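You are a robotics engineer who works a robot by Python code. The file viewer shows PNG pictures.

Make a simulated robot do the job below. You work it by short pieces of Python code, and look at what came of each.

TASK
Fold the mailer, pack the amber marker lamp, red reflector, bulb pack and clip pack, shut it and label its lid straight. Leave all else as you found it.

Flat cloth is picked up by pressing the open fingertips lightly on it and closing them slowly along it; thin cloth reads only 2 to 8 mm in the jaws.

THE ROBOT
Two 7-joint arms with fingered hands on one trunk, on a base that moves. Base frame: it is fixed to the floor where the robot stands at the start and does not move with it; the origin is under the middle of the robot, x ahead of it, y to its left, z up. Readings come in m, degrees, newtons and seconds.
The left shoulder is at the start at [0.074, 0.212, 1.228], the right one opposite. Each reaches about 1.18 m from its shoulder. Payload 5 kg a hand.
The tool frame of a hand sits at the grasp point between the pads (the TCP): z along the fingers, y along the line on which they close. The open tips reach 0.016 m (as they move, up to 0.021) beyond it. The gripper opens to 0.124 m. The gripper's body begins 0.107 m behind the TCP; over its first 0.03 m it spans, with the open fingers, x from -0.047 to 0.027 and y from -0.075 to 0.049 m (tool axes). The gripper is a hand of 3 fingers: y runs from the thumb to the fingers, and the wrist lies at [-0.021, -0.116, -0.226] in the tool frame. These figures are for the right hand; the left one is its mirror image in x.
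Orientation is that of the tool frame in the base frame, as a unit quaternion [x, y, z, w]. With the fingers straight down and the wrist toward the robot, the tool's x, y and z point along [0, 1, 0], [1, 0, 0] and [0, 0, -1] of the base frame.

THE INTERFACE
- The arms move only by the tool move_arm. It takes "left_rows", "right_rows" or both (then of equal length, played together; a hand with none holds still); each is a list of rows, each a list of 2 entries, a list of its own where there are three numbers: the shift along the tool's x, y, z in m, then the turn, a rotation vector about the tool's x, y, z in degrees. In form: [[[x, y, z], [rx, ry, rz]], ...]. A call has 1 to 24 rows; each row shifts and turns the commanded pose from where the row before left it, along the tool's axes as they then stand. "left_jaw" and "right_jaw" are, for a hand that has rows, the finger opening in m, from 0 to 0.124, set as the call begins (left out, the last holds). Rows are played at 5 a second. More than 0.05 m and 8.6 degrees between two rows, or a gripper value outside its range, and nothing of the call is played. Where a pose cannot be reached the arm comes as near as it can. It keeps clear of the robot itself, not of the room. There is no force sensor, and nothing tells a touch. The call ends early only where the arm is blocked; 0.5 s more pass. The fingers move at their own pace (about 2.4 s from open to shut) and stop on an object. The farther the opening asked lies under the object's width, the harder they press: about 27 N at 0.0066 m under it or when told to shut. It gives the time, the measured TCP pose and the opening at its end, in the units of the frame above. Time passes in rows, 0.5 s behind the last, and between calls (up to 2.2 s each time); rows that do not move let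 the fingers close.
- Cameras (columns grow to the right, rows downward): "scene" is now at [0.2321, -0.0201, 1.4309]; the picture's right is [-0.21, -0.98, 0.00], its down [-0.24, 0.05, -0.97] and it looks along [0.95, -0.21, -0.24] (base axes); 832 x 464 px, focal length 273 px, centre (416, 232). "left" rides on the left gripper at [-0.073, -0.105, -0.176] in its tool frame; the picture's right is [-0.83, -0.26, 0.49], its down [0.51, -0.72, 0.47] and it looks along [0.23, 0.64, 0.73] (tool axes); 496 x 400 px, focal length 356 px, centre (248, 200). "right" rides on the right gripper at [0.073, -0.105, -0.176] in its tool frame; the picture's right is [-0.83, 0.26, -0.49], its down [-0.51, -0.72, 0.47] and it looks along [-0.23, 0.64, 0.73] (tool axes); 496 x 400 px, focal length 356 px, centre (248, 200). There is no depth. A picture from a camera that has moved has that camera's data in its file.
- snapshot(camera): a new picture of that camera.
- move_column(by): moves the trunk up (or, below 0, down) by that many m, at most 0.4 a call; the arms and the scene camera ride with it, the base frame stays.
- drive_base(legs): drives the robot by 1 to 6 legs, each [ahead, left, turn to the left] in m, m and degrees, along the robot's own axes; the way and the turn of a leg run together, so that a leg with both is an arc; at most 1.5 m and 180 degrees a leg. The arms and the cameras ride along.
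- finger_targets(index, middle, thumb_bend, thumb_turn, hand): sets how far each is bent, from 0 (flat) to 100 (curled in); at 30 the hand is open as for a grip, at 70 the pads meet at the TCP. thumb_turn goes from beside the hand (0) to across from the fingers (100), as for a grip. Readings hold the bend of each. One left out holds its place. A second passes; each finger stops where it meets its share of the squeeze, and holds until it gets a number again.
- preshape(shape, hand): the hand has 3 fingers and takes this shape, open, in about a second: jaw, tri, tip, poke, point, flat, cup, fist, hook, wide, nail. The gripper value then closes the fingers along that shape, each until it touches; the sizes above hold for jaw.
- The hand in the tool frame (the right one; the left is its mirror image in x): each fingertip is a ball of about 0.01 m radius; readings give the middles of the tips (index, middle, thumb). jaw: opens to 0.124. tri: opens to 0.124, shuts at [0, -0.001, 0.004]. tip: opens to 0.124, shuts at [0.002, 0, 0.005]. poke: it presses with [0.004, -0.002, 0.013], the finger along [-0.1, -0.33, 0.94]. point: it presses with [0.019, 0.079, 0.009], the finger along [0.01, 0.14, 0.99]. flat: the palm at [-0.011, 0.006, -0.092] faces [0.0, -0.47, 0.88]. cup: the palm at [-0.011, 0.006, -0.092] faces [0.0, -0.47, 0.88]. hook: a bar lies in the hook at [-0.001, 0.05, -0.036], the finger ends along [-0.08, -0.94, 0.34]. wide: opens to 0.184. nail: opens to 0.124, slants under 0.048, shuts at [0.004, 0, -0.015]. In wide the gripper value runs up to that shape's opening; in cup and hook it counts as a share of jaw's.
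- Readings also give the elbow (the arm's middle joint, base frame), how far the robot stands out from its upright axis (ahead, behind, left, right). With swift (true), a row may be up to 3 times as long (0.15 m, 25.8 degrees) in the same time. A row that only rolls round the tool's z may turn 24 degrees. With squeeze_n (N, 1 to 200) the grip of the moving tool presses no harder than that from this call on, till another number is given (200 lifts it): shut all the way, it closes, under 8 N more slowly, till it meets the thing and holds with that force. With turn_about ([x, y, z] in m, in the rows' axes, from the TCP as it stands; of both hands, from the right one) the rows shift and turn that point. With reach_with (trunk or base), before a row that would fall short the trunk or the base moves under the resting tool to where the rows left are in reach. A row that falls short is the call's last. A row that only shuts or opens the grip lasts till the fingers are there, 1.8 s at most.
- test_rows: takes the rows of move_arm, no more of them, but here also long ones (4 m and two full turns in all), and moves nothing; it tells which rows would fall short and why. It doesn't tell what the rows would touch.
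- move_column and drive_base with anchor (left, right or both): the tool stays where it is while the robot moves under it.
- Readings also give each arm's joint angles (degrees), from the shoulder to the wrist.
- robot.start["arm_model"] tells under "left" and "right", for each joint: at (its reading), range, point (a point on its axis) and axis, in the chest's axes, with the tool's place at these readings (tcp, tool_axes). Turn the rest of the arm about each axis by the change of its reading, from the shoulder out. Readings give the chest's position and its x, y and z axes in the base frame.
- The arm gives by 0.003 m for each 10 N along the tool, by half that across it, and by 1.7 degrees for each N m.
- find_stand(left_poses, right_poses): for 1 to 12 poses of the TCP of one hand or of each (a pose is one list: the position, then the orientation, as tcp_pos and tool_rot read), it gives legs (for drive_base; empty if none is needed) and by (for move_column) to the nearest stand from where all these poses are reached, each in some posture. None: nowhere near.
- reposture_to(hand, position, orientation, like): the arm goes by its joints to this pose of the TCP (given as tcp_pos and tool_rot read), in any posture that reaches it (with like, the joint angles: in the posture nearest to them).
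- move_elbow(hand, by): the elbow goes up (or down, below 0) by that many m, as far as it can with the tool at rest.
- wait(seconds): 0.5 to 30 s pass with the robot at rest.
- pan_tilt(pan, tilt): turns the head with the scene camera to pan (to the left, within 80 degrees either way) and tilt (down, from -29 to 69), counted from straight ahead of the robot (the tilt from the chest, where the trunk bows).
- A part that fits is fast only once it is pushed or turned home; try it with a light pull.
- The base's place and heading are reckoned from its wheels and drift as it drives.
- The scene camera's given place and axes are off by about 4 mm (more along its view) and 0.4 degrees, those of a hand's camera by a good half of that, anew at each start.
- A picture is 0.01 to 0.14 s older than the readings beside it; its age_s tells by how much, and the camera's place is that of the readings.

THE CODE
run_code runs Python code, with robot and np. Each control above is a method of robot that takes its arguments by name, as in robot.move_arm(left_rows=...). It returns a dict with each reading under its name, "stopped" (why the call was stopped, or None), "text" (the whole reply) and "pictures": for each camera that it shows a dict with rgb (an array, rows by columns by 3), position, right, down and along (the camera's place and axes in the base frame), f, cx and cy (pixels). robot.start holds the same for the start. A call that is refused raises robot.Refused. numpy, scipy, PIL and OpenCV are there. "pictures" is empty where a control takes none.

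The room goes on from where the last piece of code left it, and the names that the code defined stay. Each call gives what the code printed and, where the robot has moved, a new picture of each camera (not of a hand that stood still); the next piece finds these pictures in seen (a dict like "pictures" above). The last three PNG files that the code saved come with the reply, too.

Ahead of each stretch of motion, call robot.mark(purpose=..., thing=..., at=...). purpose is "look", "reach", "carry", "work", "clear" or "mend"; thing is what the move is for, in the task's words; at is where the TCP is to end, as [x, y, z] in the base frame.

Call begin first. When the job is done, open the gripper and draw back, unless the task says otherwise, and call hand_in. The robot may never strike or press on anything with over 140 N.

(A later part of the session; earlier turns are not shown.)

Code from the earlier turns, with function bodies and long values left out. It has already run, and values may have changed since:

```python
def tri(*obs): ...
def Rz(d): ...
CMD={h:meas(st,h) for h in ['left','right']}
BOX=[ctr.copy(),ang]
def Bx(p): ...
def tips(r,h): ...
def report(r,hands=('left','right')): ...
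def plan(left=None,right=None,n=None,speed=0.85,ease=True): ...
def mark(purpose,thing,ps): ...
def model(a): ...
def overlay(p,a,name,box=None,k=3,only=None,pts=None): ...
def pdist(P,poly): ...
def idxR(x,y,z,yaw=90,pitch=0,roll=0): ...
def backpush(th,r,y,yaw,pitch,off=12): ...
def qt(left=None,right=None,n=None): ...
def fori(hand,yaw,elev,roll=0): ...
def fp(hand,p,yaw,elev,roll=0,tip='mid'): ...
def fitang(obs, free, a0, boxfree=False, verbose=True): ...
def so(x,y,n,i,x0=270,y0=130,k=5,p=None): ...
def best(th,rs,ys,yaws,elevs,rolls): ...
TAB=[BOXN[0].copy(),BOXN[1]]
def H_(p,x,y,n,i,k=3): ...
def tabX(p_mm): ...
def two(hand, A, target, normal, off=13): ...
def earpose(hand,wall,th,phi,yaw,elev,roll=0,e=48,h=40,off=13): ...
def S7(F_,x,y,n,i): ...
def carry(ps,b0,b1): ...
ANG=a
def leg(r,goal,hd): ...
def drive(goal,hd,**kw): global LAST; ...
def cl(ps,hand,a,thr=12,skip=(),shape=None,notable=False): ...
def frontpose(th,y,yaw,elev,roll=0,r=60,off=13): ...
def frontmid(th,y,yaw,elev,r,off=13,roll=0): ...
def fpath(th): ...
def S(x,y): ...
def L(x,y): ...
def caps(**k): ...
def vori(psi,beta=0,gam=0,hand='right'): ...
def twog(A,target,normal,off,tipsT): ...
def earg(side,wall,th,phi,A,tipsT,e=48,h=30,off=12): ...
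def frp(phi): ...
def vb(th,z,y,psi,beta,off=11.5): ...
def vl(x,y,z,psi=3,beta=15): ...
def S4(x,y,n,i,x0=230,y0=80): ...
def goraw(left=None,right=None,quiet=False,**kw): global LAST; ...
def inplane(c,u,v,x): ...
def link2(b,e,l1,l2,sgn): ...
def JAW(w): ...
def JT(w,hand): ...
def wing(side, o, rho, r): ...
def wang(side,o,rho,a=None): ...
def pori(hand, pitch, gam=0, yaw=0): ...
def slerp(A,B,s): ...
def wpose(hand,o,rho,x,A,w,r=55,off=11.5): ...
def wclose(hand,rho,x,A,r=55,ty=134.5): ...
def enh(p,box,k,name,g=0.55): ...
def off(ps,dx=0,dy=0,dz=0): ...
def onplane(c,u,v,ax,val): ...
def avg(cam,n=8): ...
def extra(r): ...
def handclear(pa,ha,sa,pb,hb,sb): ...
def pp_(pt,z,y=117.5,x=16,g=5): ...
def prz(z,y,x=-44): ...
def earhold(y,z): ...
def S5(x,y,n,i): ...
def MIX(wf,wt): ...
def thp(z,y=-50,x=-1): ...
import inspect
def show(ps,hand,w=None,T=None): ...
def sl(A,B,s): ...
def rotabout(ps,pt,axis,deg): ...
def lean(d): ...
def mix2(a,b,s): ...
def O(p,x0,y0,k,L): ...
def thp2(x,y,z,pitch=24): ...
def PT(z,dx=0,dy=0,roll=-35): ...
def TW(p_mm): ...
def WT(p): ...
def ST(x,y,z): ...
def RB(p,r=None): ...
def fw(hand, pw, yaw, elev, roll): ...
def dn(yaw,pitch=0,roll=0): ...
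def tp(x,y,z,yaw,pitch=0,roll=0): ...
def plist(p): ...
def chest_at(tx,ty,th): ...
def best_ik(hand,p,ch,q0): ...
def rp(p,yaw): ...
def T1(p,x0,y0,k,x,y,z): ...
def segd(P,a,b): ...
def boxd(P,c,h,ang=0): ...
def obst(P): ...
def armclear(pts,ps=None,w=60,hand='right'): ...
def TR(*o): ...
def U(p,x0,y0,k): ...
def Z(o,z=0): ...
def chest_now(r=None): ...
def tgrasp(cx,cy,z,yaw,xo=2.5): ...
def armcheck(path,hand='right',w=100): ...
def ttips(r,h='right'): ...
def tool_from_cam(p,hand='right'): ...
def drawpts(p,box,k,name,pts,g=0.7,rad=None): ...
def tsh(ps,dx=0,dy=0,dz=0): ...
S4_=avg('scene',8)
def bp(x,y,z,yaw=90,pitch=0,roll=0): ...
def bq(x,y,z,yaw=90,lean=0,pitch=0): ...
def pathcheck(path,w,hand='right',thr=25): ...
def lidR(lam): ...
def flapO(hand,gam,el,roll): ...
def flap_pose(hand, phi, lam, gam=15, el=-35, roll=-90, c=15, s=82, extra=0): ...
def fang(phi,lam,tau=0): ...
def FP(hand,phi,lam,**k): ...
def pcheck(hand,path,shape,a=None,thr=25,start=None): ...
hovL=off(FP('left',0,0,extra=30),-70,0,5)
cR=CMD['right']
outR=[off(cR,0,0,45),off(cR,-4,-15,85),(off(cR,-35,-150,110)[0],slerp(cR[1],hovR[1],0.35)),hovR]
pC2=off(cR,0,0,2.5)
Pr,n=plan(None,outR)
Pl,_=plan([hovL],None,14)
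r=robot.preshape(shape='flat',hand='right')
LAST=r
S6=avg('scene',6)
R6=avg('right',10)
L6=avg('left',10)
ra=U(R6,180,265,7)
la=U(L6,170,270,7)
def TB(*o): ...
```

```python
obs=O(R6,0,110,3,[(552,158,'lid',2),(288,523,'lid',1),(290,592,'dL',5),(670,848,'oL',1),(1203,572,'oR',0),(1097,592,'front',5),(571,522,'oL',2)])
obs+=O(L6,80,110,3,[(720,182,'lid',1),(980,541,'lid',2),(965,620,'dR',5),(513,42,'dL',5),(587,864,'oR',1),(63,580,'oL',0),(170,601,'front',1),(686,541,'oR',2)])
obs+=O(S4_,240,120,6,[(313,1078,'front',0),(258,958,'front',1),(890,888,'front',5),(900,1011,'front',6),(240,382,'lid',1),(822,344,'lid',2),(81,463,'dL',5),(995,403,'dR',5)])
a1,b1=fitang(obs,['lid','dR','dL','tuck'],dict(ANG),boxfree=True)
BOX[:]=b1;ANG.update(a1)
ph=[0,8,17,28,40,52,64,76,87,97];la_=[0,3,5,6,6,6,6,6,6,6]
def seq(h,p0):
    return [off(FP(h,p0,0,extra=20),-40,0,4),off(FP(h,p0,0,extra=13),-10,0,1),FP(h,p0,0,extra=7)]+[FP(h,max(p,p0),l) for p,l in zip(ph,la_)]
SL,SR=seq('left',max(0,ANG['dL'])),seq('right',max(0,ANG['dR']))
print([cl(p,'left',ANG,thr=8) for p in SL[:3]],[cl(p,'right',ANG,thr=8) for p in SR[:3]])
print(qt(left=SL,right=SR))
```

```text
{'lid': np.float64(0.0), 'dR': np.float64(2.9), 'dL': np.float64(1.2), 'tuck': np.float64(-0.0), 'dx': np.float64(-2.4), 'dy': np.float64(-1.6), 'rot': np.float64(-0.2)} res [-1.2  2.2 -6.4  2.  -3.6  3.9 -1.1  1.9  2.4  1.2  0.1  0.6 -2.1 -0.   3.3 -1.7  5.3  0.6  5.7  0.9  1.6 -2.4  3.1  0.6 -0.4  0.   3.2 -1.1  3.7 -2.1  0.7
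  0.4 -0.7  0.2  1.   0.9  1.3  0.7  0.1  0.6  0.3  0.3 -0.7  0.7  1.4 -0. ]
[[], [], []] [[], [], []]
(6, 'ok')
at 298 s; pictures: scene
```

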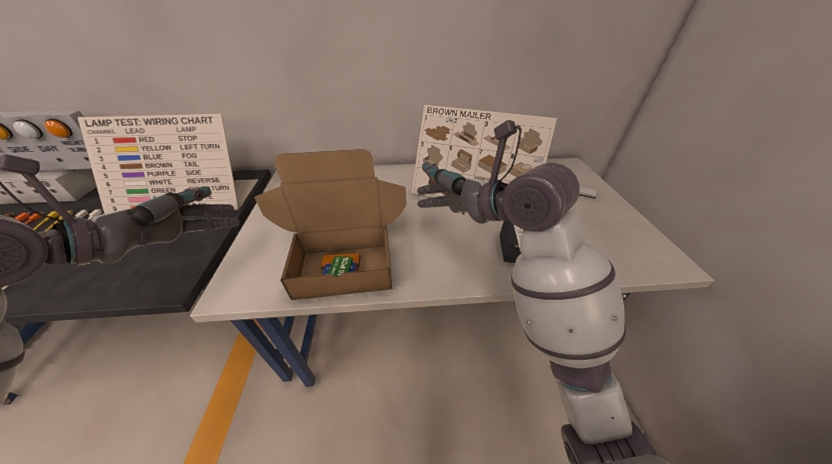

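```python
def seq(h):
    return [off(FP(h,2,0,c=27,extra=22),-52,0,4),off(FP(h,2,0,c=27,extra=15),-20,0,1),FP(h,2,0,c=27,extra=9),FP(h,2,0,c=27,extra=4),FP(h,8,3,c=23,extra=0),FP(h,17,5,c=19,extra=-2),FP(h,28,6,c=17,extra=-1),FP(h,40,6,c=16,extra=0)]
SL,SR=seq('left'),seq('right')
mark('work','mailer dust flaps',FP('right',97,6))
r=goraw(left=SL,right=SR)
F={n:avg(n,2) for n in ('scene','left','right')}
a=fang(40,6)
overlay(F['scene'],a,'s.png',box=(220,100,500,320),k=4,only=('lid','tuck','dL','dR','front'))
overlay(F['right'],a,'r.png',k=2,only=('lid','tuck','dL','dR','front'));overlay(F['left'],a,'l.png',k=2,only=('lid','tuck','dL','dR','front'))
```

```text
t 299.6 stopped None
left tcp [-56.3 112.1 226.4] err [1.1 2.4 0.3] [-1.  0.  0.] w 0.0001 flat [0.0, 0.0, 70.0, 0.0]
   tips [[46.0, 176.4, 194.3], [43.1, 176.1, 158.0], [14.2, 184.2, 250.9]] tool [[-0.0176, 0.1195, -0.0324], [0.0155, 0.1333, -0.0257], [-0.051, 0.0694, -0.058]]
   q [22.5, 46.2, 17.1, 129.9, 70.2, -58.6, 94.0] elb [0.2616, 0.5745, 0.9017]
right tcp [ -56.5 -111.4  227.4] err [ 1.  -1.7  1.3] [-0.7 -0.2  0.1] w 0.0 flat [0.0, 0.0, 70.0, 0.0]
   tips [[46.1, -173.3, 194.4], [43.2, -176.3, 159.5], [14.0, -182.8, 251.4]] tool [[0.0173, 0.1193, -0.0305], [-0.0147, 0.1335, -0.0271], [0.0505, 0.069, -0.0577]]
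   q [49.5, 13.5, -19.8, 127.9, 39.7, -76.1, 99.5] elb [0.5355, -0.2786, 0.8047]
at 300 s; pictures: scene, right, left, s.png, r.png, l.png
```

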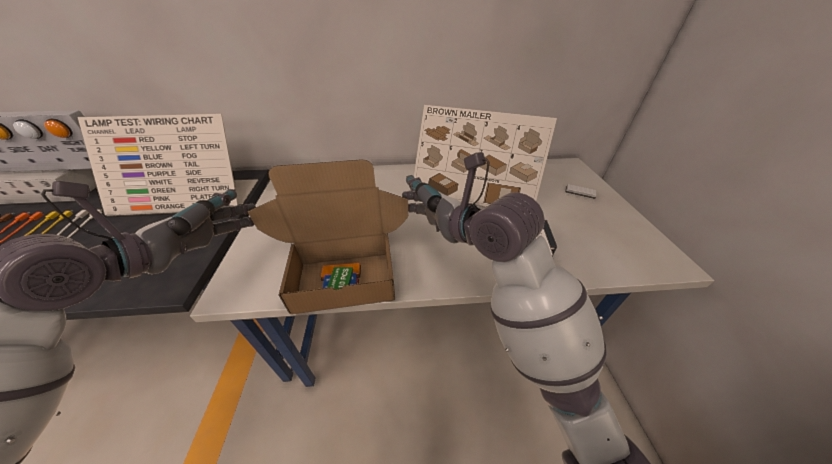

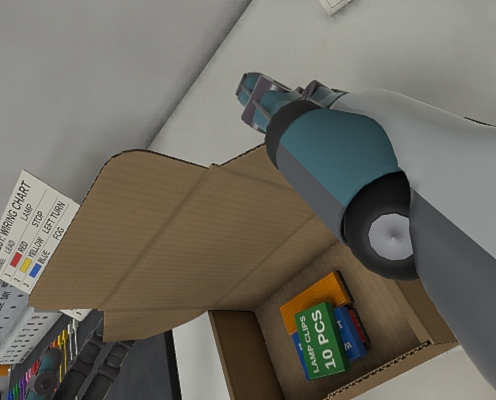

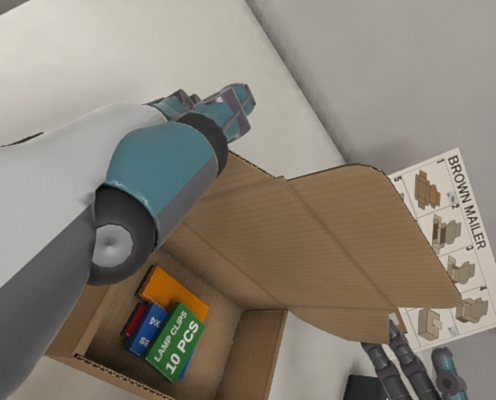

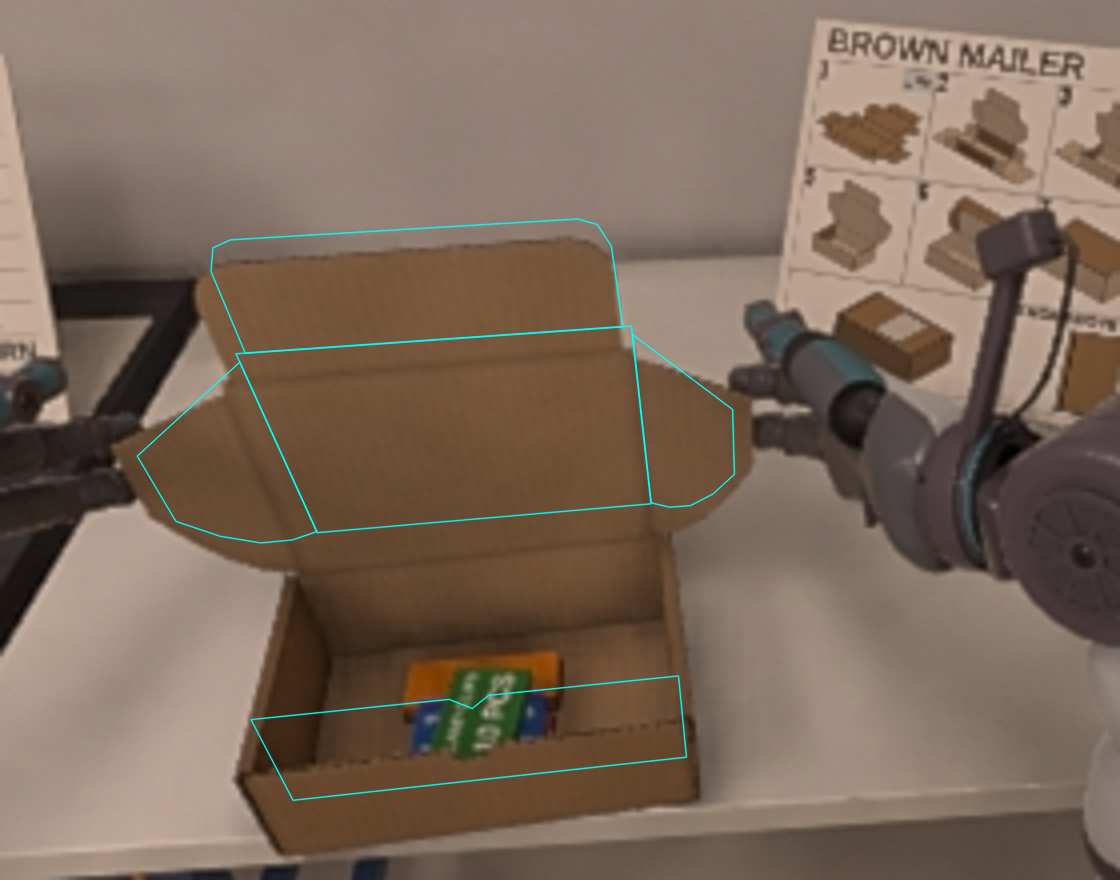

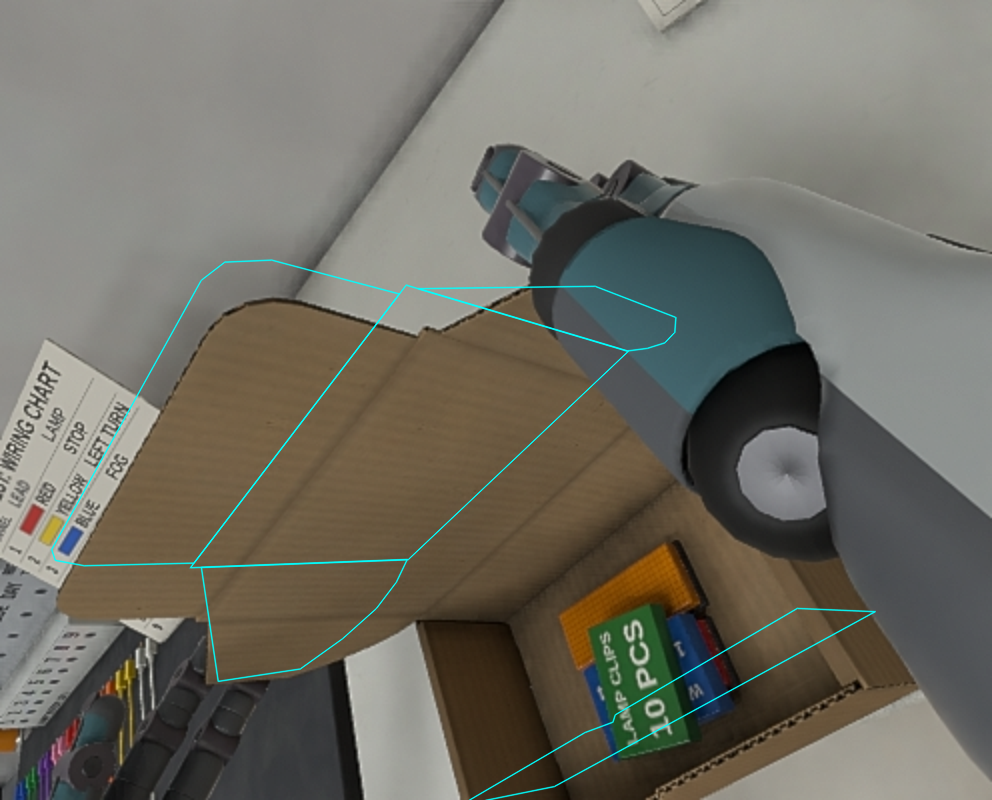

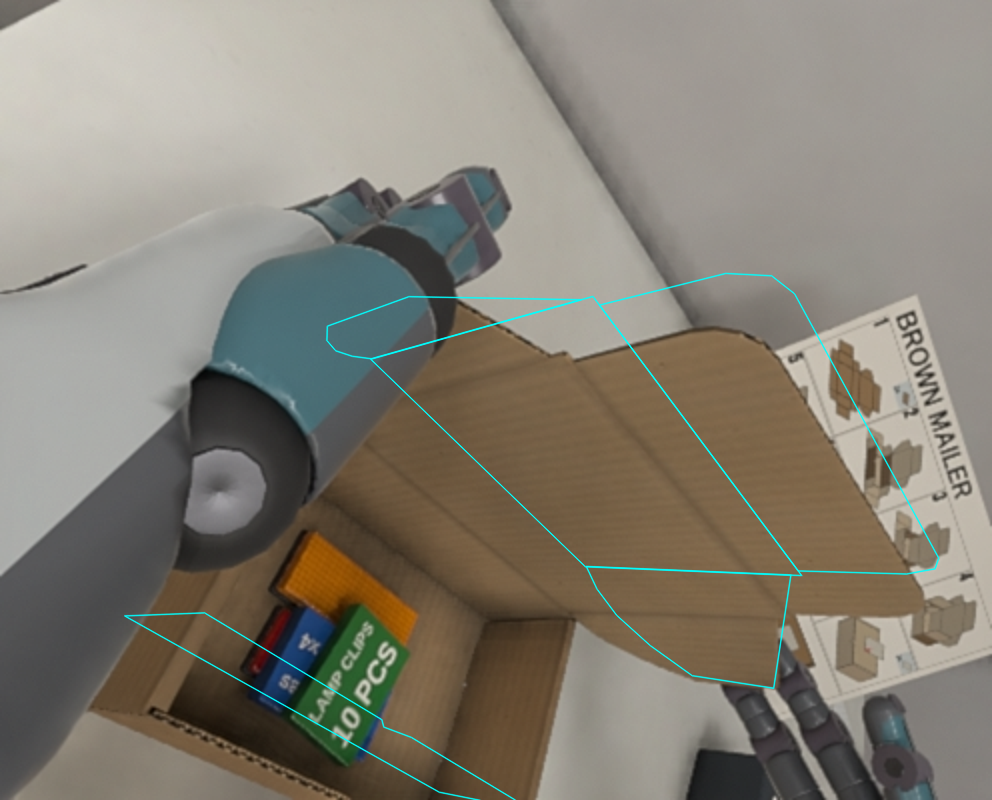

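```python
S7=avg('scene',6);R7=avg('right',3);L7=avg('left',3)
obs=O(S7,220,100,4,[(287,855,'front',0),(248,775,'front',1),(686,720,'front',5),(690,798,'front',6),(226,385,'lid',1),(631,346,'lid',2),(115,448,'dL',5),(750,396,'dR',5),(751,462,'dR',4)])
obs+=O(R7,0,0,2,[(426,327,'lid',2),(203,620,'lid',1),(208,683,'dL',5),(419,622,'oL',2),(860,684,'front',5)])
obs+=O(L7,0,0,2,[(568,353,'lid',1),(790,614,'lid',2),(778,686,'dR',5),(576,619,'oR',2),(152,710,'front',1)])
Bprev=[BOX[0].copy(),BOX[1]]
a1,b1=fitang(obs,['lid','dR','dL'],dict(ANG,dL=10,dR=10),boxfree=True)
BOX[:]=b1;ANG.update(a1)
print(tips(LAST,'left').round(1),tips(LAST,'right').round(1),WT(BOX[0]).round(),tabX([-77,122,0]).round(),tabX([-77,-122,0]).round())
M=model(ANG);print(M['dL'][4:6].round(),M['dR'][4:6].round())
overlay(S7,ANG,'s.png',box=(220,100,500,340),k=4,only=('lid','tuck','dL','dR','front'))
```

```text
{'lid': np.float64(2.9), 'dR': np.float64(10.8), 'dL': np.float64(3.7), 'dx': np.float64(-36.7), 'dy': np.float64(-2.1), 'rot': np.float64(1.6)} res [-0.1  0.6 -1.6  0.7  0.8  0.1  1.7  0.8 -1.1 -0.1  0.4  0.7 -2.4 -0.7  1.9 -0.5  1.8  0.2 -3.2  1.3 -5.8  0.7 -5.   0.7 -3.6 -1.7 -3.1  0.5  4.  -0.5  5.3
  2.1  6.9  1.4  3.3 -1.6  2.3  2.5]
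[[ 87.6 176.1 194.3]
 [ 84.7 175.9 158. ]
 [ 56.  184.8 250.9]] [[  78.1 -173.5  194.4]
 [  75.1 -176.3  159.5]
 [  45.7 -182.1  251.4]] [  42. -136.    0.] [-45. -20.   0.] [ -25. -264.    0.]
[[ 69. 180. 146.]
 [ 66. 180. 199.]] [[  61. -179.  145.]
 [  58. -179.  198.]]
at 300 s; pictures: s.png
```

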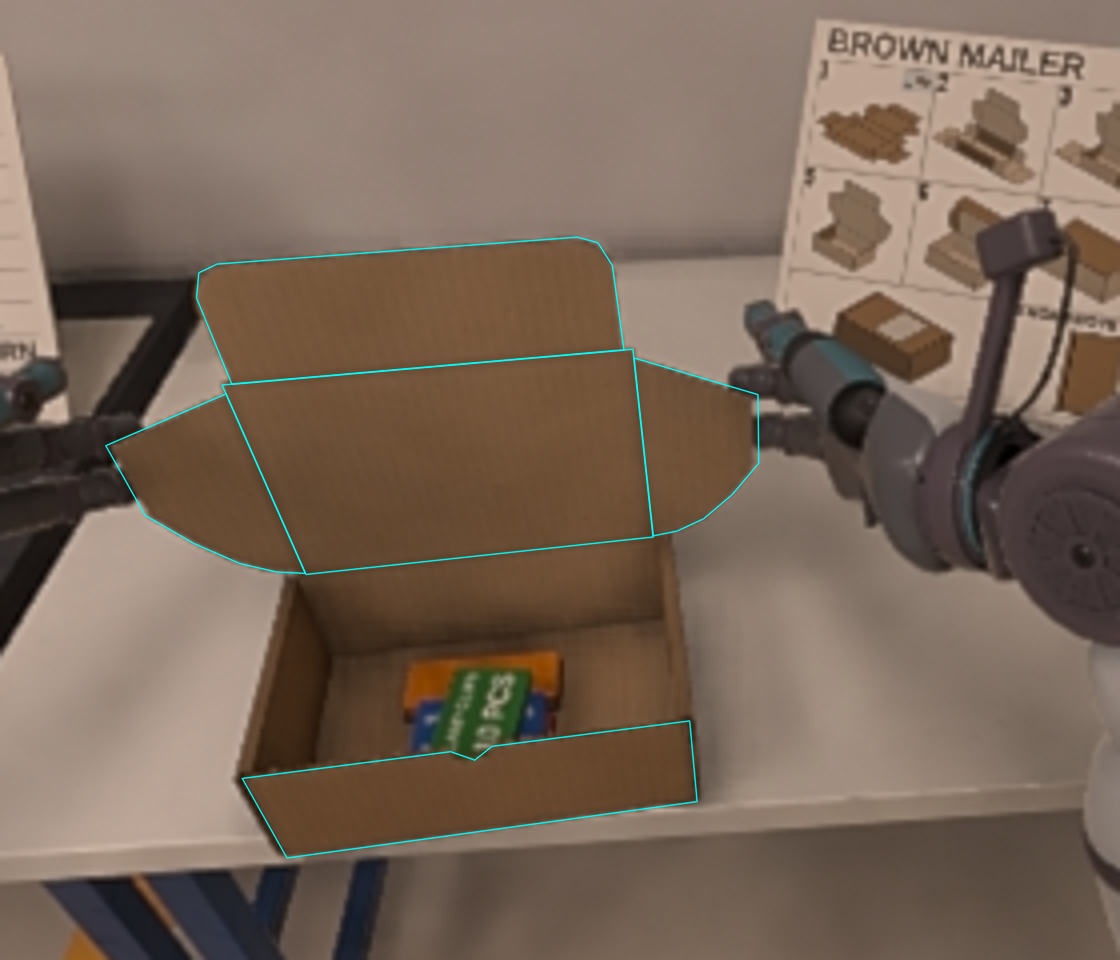

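```python
enh(R7,(10,130,330,400),4,'r.png',0.7);enh(L7,(180,130,490,400),4,'l.png',0.7);enh(S7,(235,150,425,320),6,'s.png',0.7)
```

```text
at 300 s; pictures: r.png, l.png, s.png
```

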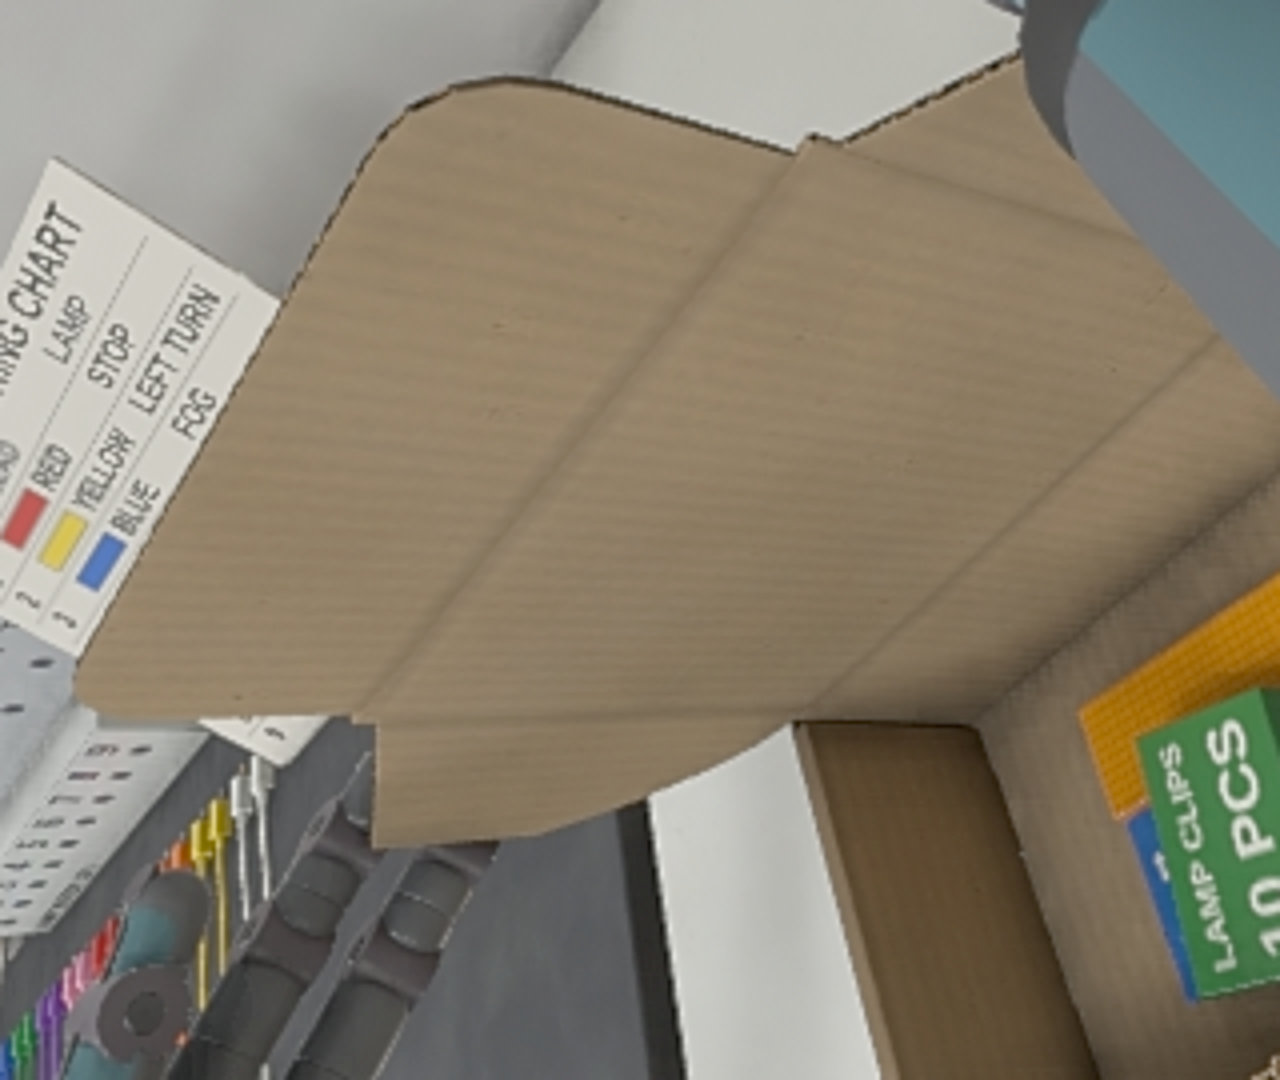

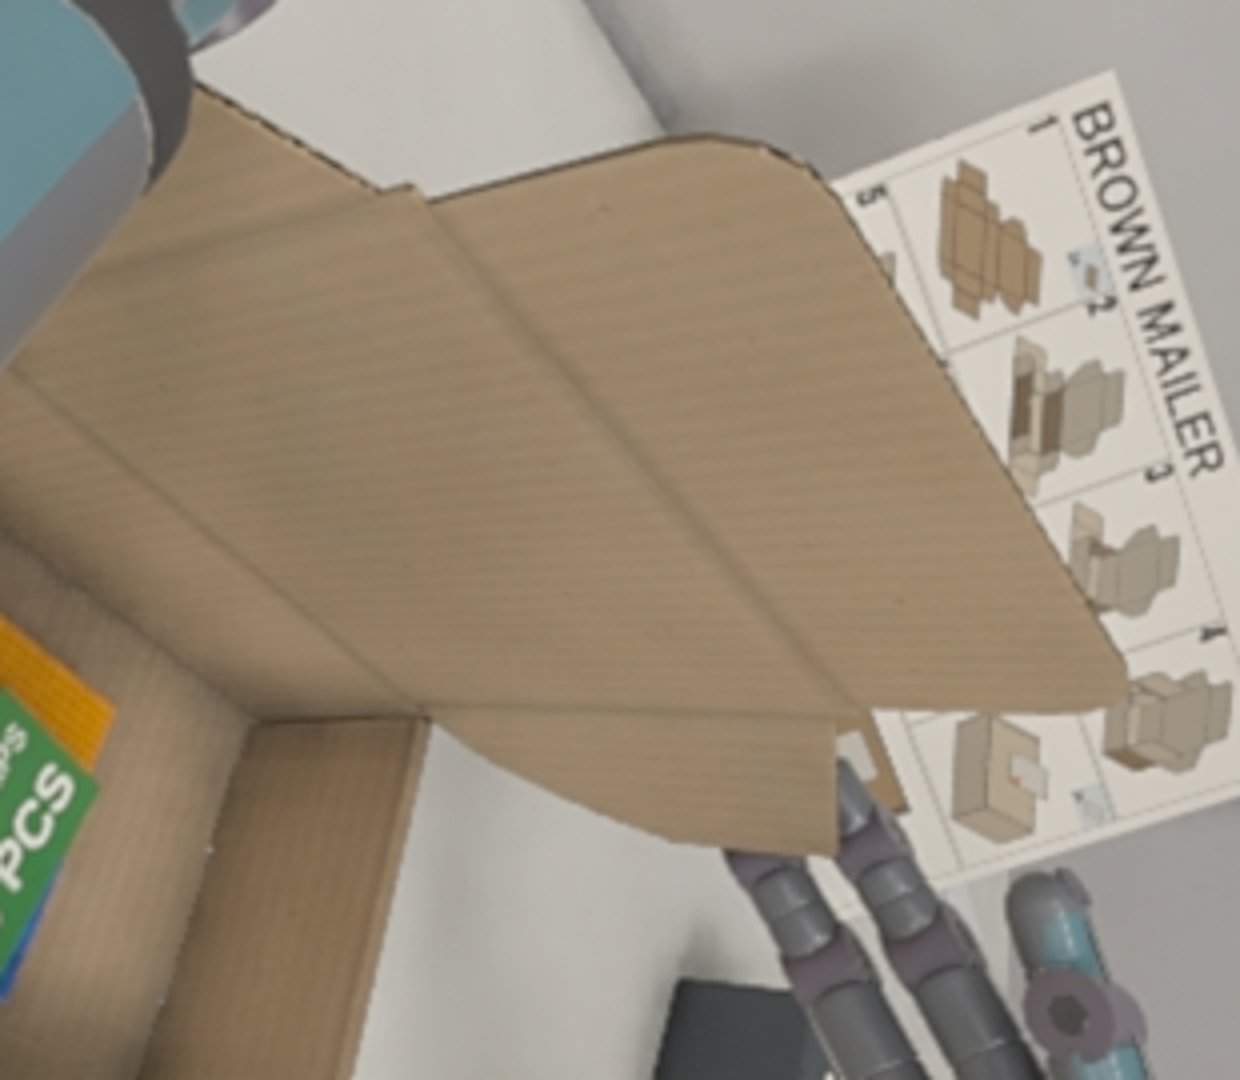

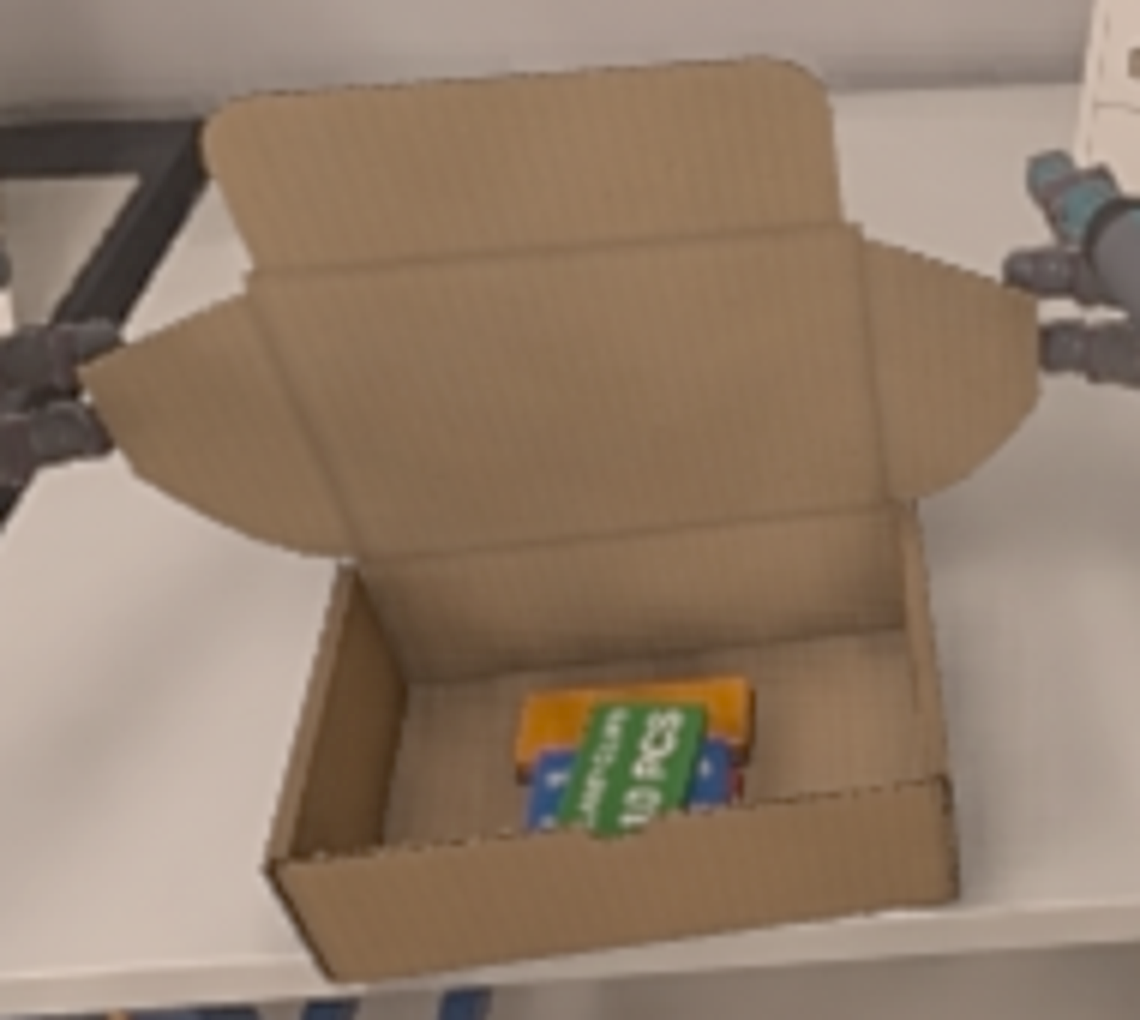

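```python
ra=U(R7,10,130,4);la=U(L7,180,130,4);sa=U(S7,235,150,6)
print('dL5',TB(ra(374,848),sa(80,373)),'dL4',TB(ra(535,833),sa(135,470)))
print('dR5',TB(la(836,857),sa(1036,297)),'dR4',TB(la(672,840),sa(1038,400)))
print('lid1',TB(ra(352,722),la(413,185),sa(245,272)),'lid2',TB(ra(809,136),la(862,714),sa(860,226)))
print('backL',TB(ra(793,724),sa(340,568)),'backR',TB(la(432,718),sa(915,502)))
print('floor BL',TB(ra(977,728),sa(407,683)),'floor BR',TB(la(253,722),sa(905,626)))
print(LAST['left_fingertips'],LAST['right_fingertips'])
```

```text
dL5 ([65.2, 176.3, 195.6], [0.9, 0.9]) dL4 ([67.9, 176.1, 145.1], [1.8, 1.8])
dR5 ([57.2, -174.5, 193.7], [2.2, 2.2]) dR4 ([60.2, -174.5, 140.1], [2.3, 2.3])
lid1 ([70.6, 110.4, 226.7], [0.9, 2.0, 2.9]) lid2 ([71.1, -110.1, 225.2], [0.8, 1.8, 1.0])
backL ([76.9, 122.0, 75.8], [0.9, 0.9]) backR ([77.4, -120.8, 75.9], [2.1, 2.1])
floor BL ([70.8, 111.5, 5.3], [2.7, 2.7]) floor BR ([71.9, -110.5, 4.1], [2.1, 2.1])
[[-0.0176, 0.1195, -0.0324], [0.0155, 0.1333, -0.0257], [-0.051, 0.0694, -0.058]] [[0.0173, 0.1193, -0.0305], [-0.0147, 0.1335, -0.0271], [0.0505, 0.069, -0.0577]]
at 300 s; pictures: none, as the robot has not moved
```

```python
Rh=Rz(Bprev[1]);L0,R0=CMD['left'],CMD['right']
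def sq(dy,dx,dz=0,L=None,R=None):
    L=L or L0;R=R or R0
    return (L[0]+Rh@np.array([dx,-dy,dz])/1000,L[1]),(R[0]+Rh@np.array([dx,dy,dz])/1000,R[1])
st=[(4,-9),(8,-19),(12,-29),(18,-38),(26,-45),(35,-49)]
mark('work','mailer dust flaps',sq(66,0)[1])
r=goraw(left=[sq(*s_)[0] for s_ in st],right=[sq(*s_)[1] for s_ in st])
S7=avg('scene',3);R7=avg('right',2);L7=avg('left',2)
enh(S7,(235,150,435,340),6,'s.png',0.7)
```

```text
t 301.3 stopped None
left tcp [-67.9  80.2 225.1] err [-0.3  1.6 -1. ] [-0.4  0.2 -0.1] w 0.1192 flat [0.0, 2.0, 70.0, 0.0]
   tips [[34.8, 138.5, 191.5], [30.3, 135.8, 157.9], [5.4, 149.8, 249.1]] tool [[-0.0161, 0.1178, -0.0306], [0.0151, 0.1285, -0.0223], [-0.051, 0.0694, -0.058]]
   q [18.4, 44.1, 18.0, 137.8, 65.9, -59.7, 98.8] elb [0.2365, 0.5662, 0.8894]
right tcp [-71.6 -69.8 227.4] err [0.1 0.8 1.3] [-0.2 -0.2 -0.2] w 0.1191 flat [0.0, 1.0, 70.0, 0.0]
   tips [[28.5, -133.0, 194.7], [25.1, -129.9, 161.0], [-2.6, -142.7, 251.5]] tool [[0.0166, 0.1178, -0.0303], [-0.0143, 0.1292, -0.0217], [0.0505, 0.069, -0.0577]]
   q [46.0, 11.6, -23.4, 134.3, 34.3, -78.2, 102.5] elb [0.5056, -0.2634, 0.7914]
at 301 s; pictures: scene, right, left, s.png
```

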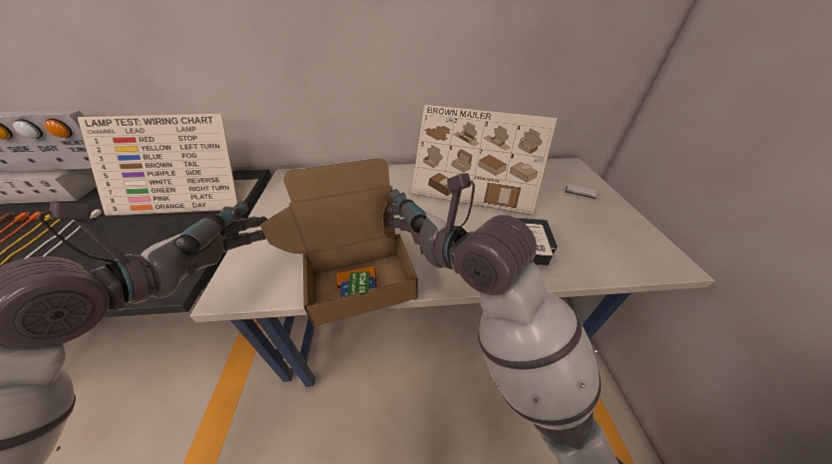

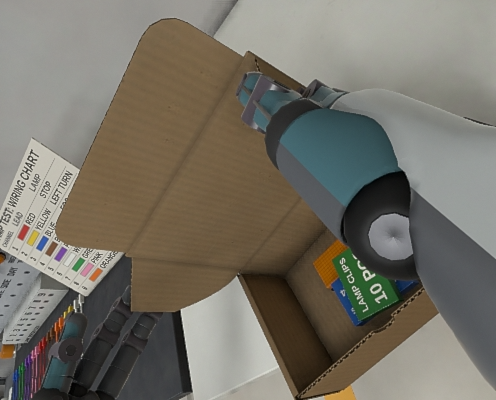

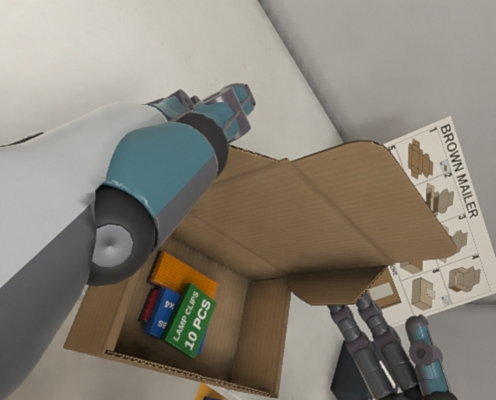

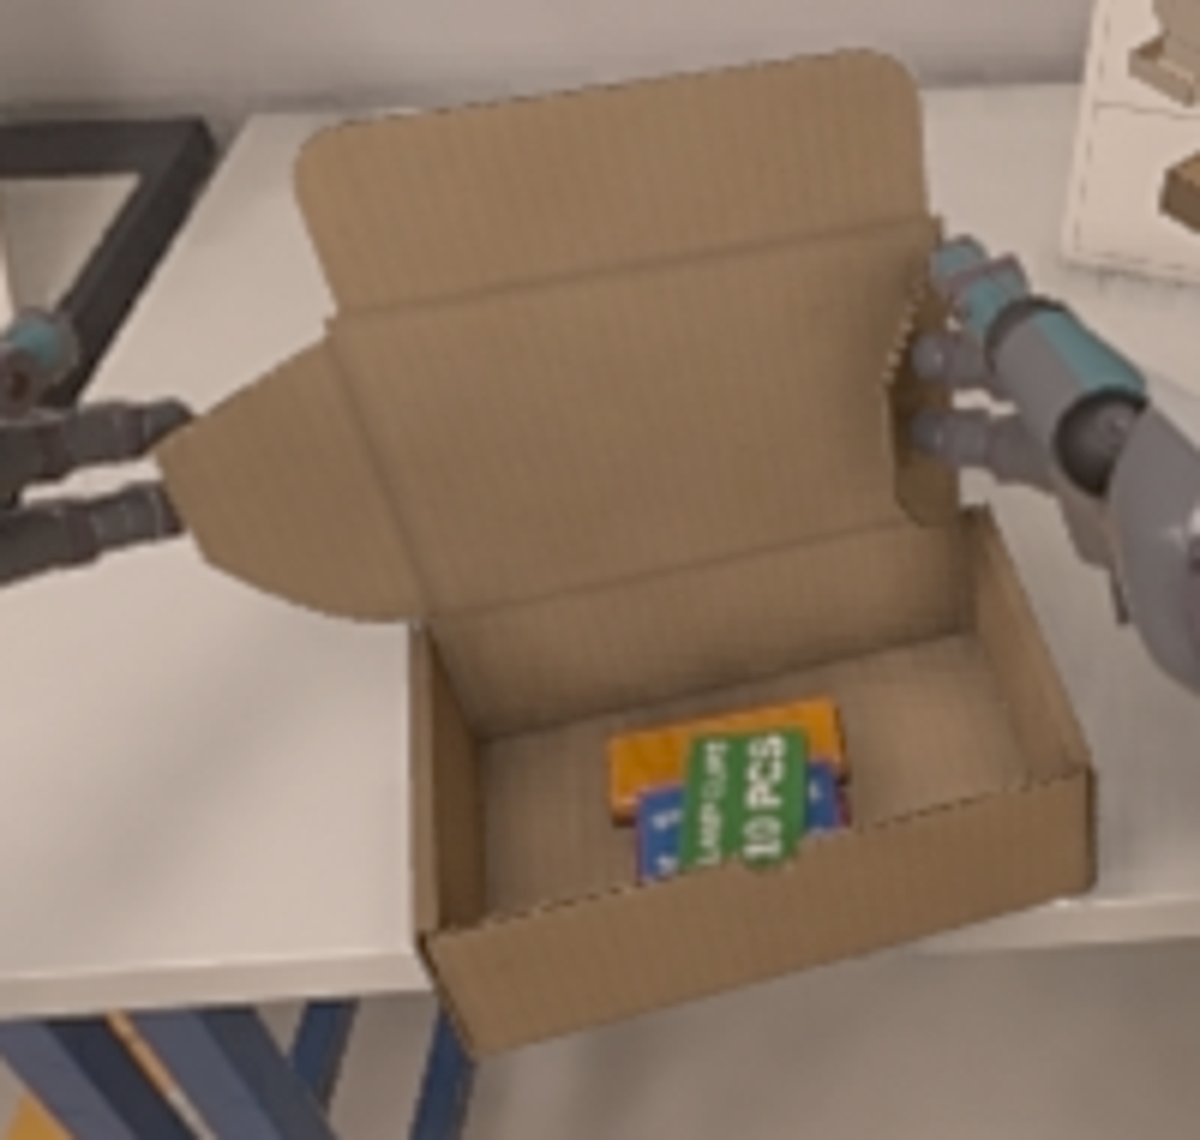

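```python
src=inspect.getsource(model).replace("[(157,110),(162,126),(174,144),(196,163),(223,180),(276,180),(300,110)]","[(157,110),(162,125),(174,142),(196,160),(221,176),(274,176),(299,110)]")
exec(src)
S7=avg('scene',5);R7=avg('right',3);L7=avg('left',3)
obs=O(S7,235,150,6,[(480,1056,'front',0),(430,937,'front',1),(1086,762,'front',5),(1090,888,'front',6),(326,320,'lid',1),(940,216,'lid',2),(153,455,'dL',5),(210,562,'dL',4),(884,390,'dR',5),(897,502,'dR',4)])
obs+=O(R7,0,0,1,[(248,52,'lid',2),(127,257,'lid',1),(132,311,'dL',5),(240,275,'oL',2),(296,398,'oL',1)])
obs+=O(L7,0,0,1,[(289,158,'lid',1),(387,266,'lid',2),(354,304,'dR',5),(308,305,'dR',4),(277,397,'oR',1),(64,348,'oL',0)])
a1,b1=fitang(obs,['lid','dR','dL'],dict(ANG,dL=20,dR=100),boxfree=True)
BOX[:]=b1;ANG.update(a1)
print(tips(LAST,'left').round(1),tips(LAST,'right').round(1),WT(BOX[0]).round(),BOX[1]-TAB[1],tabX([-77,122,0]).round(),tabX([-77,-122,0]).round())
M=model(ANG);print(M['dL'][4:6].round(),M['dR'][4:6].round())
on=('lid','tuck','dL','dR','front','sL','sR')
overlay(S7,ANG,'s.png',box=(220,100,500,340),k=4,only=on);overlay(R7,ANG,'r.png',k=2,only=on);overlay(L7,ANG,'l.png',k=2,only=on)
```

```text
{'lid': np.float64(1.5), 'dR': np.float64(123.8), 'dL': np.float64(11.8), 'dx': np.float64(-20.4), 'dy': np.float64(-43.0), 'rot': np.float64(8.4)} res [-0.4 -0.7 -1.5 -0.4 -0.   0.9 -0.7  0.1 -0.4  0.3  0.4  0.2  0.1 -0.4 -0.2 -0.4  0.2  0.2 -0.2 -0.8  0.4  2.1 -1.9  2.1 -0.3  0.5 -3.9 -0.8 -0.7  3.7  1.8
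  1.2 12.3 -0.2  1.6 -0.7  4.8 -2.   3.4  0.4  0.4 -2.1]
[[ 81.  171.6 191.5]
 [ 76.1 169.5 157.9]
 [ 53.5 187.  249.1]] [[  35.3  -96.1  194.7]
 [  32.4  -92.6  161. ]
 [   3.1 -101.2  251.5]] [  25. -180.    0.] 12.939299264190726 [-78. -79.   0.] [ -23. -316.    0.]
[[ 62. 175. 144.]
 [ 60. 175. 197.]] [[ 20. -73. 143.]
 [ 19. -73. 196.]]
at 301 s; pictures: s.png, r.png, l.png
```

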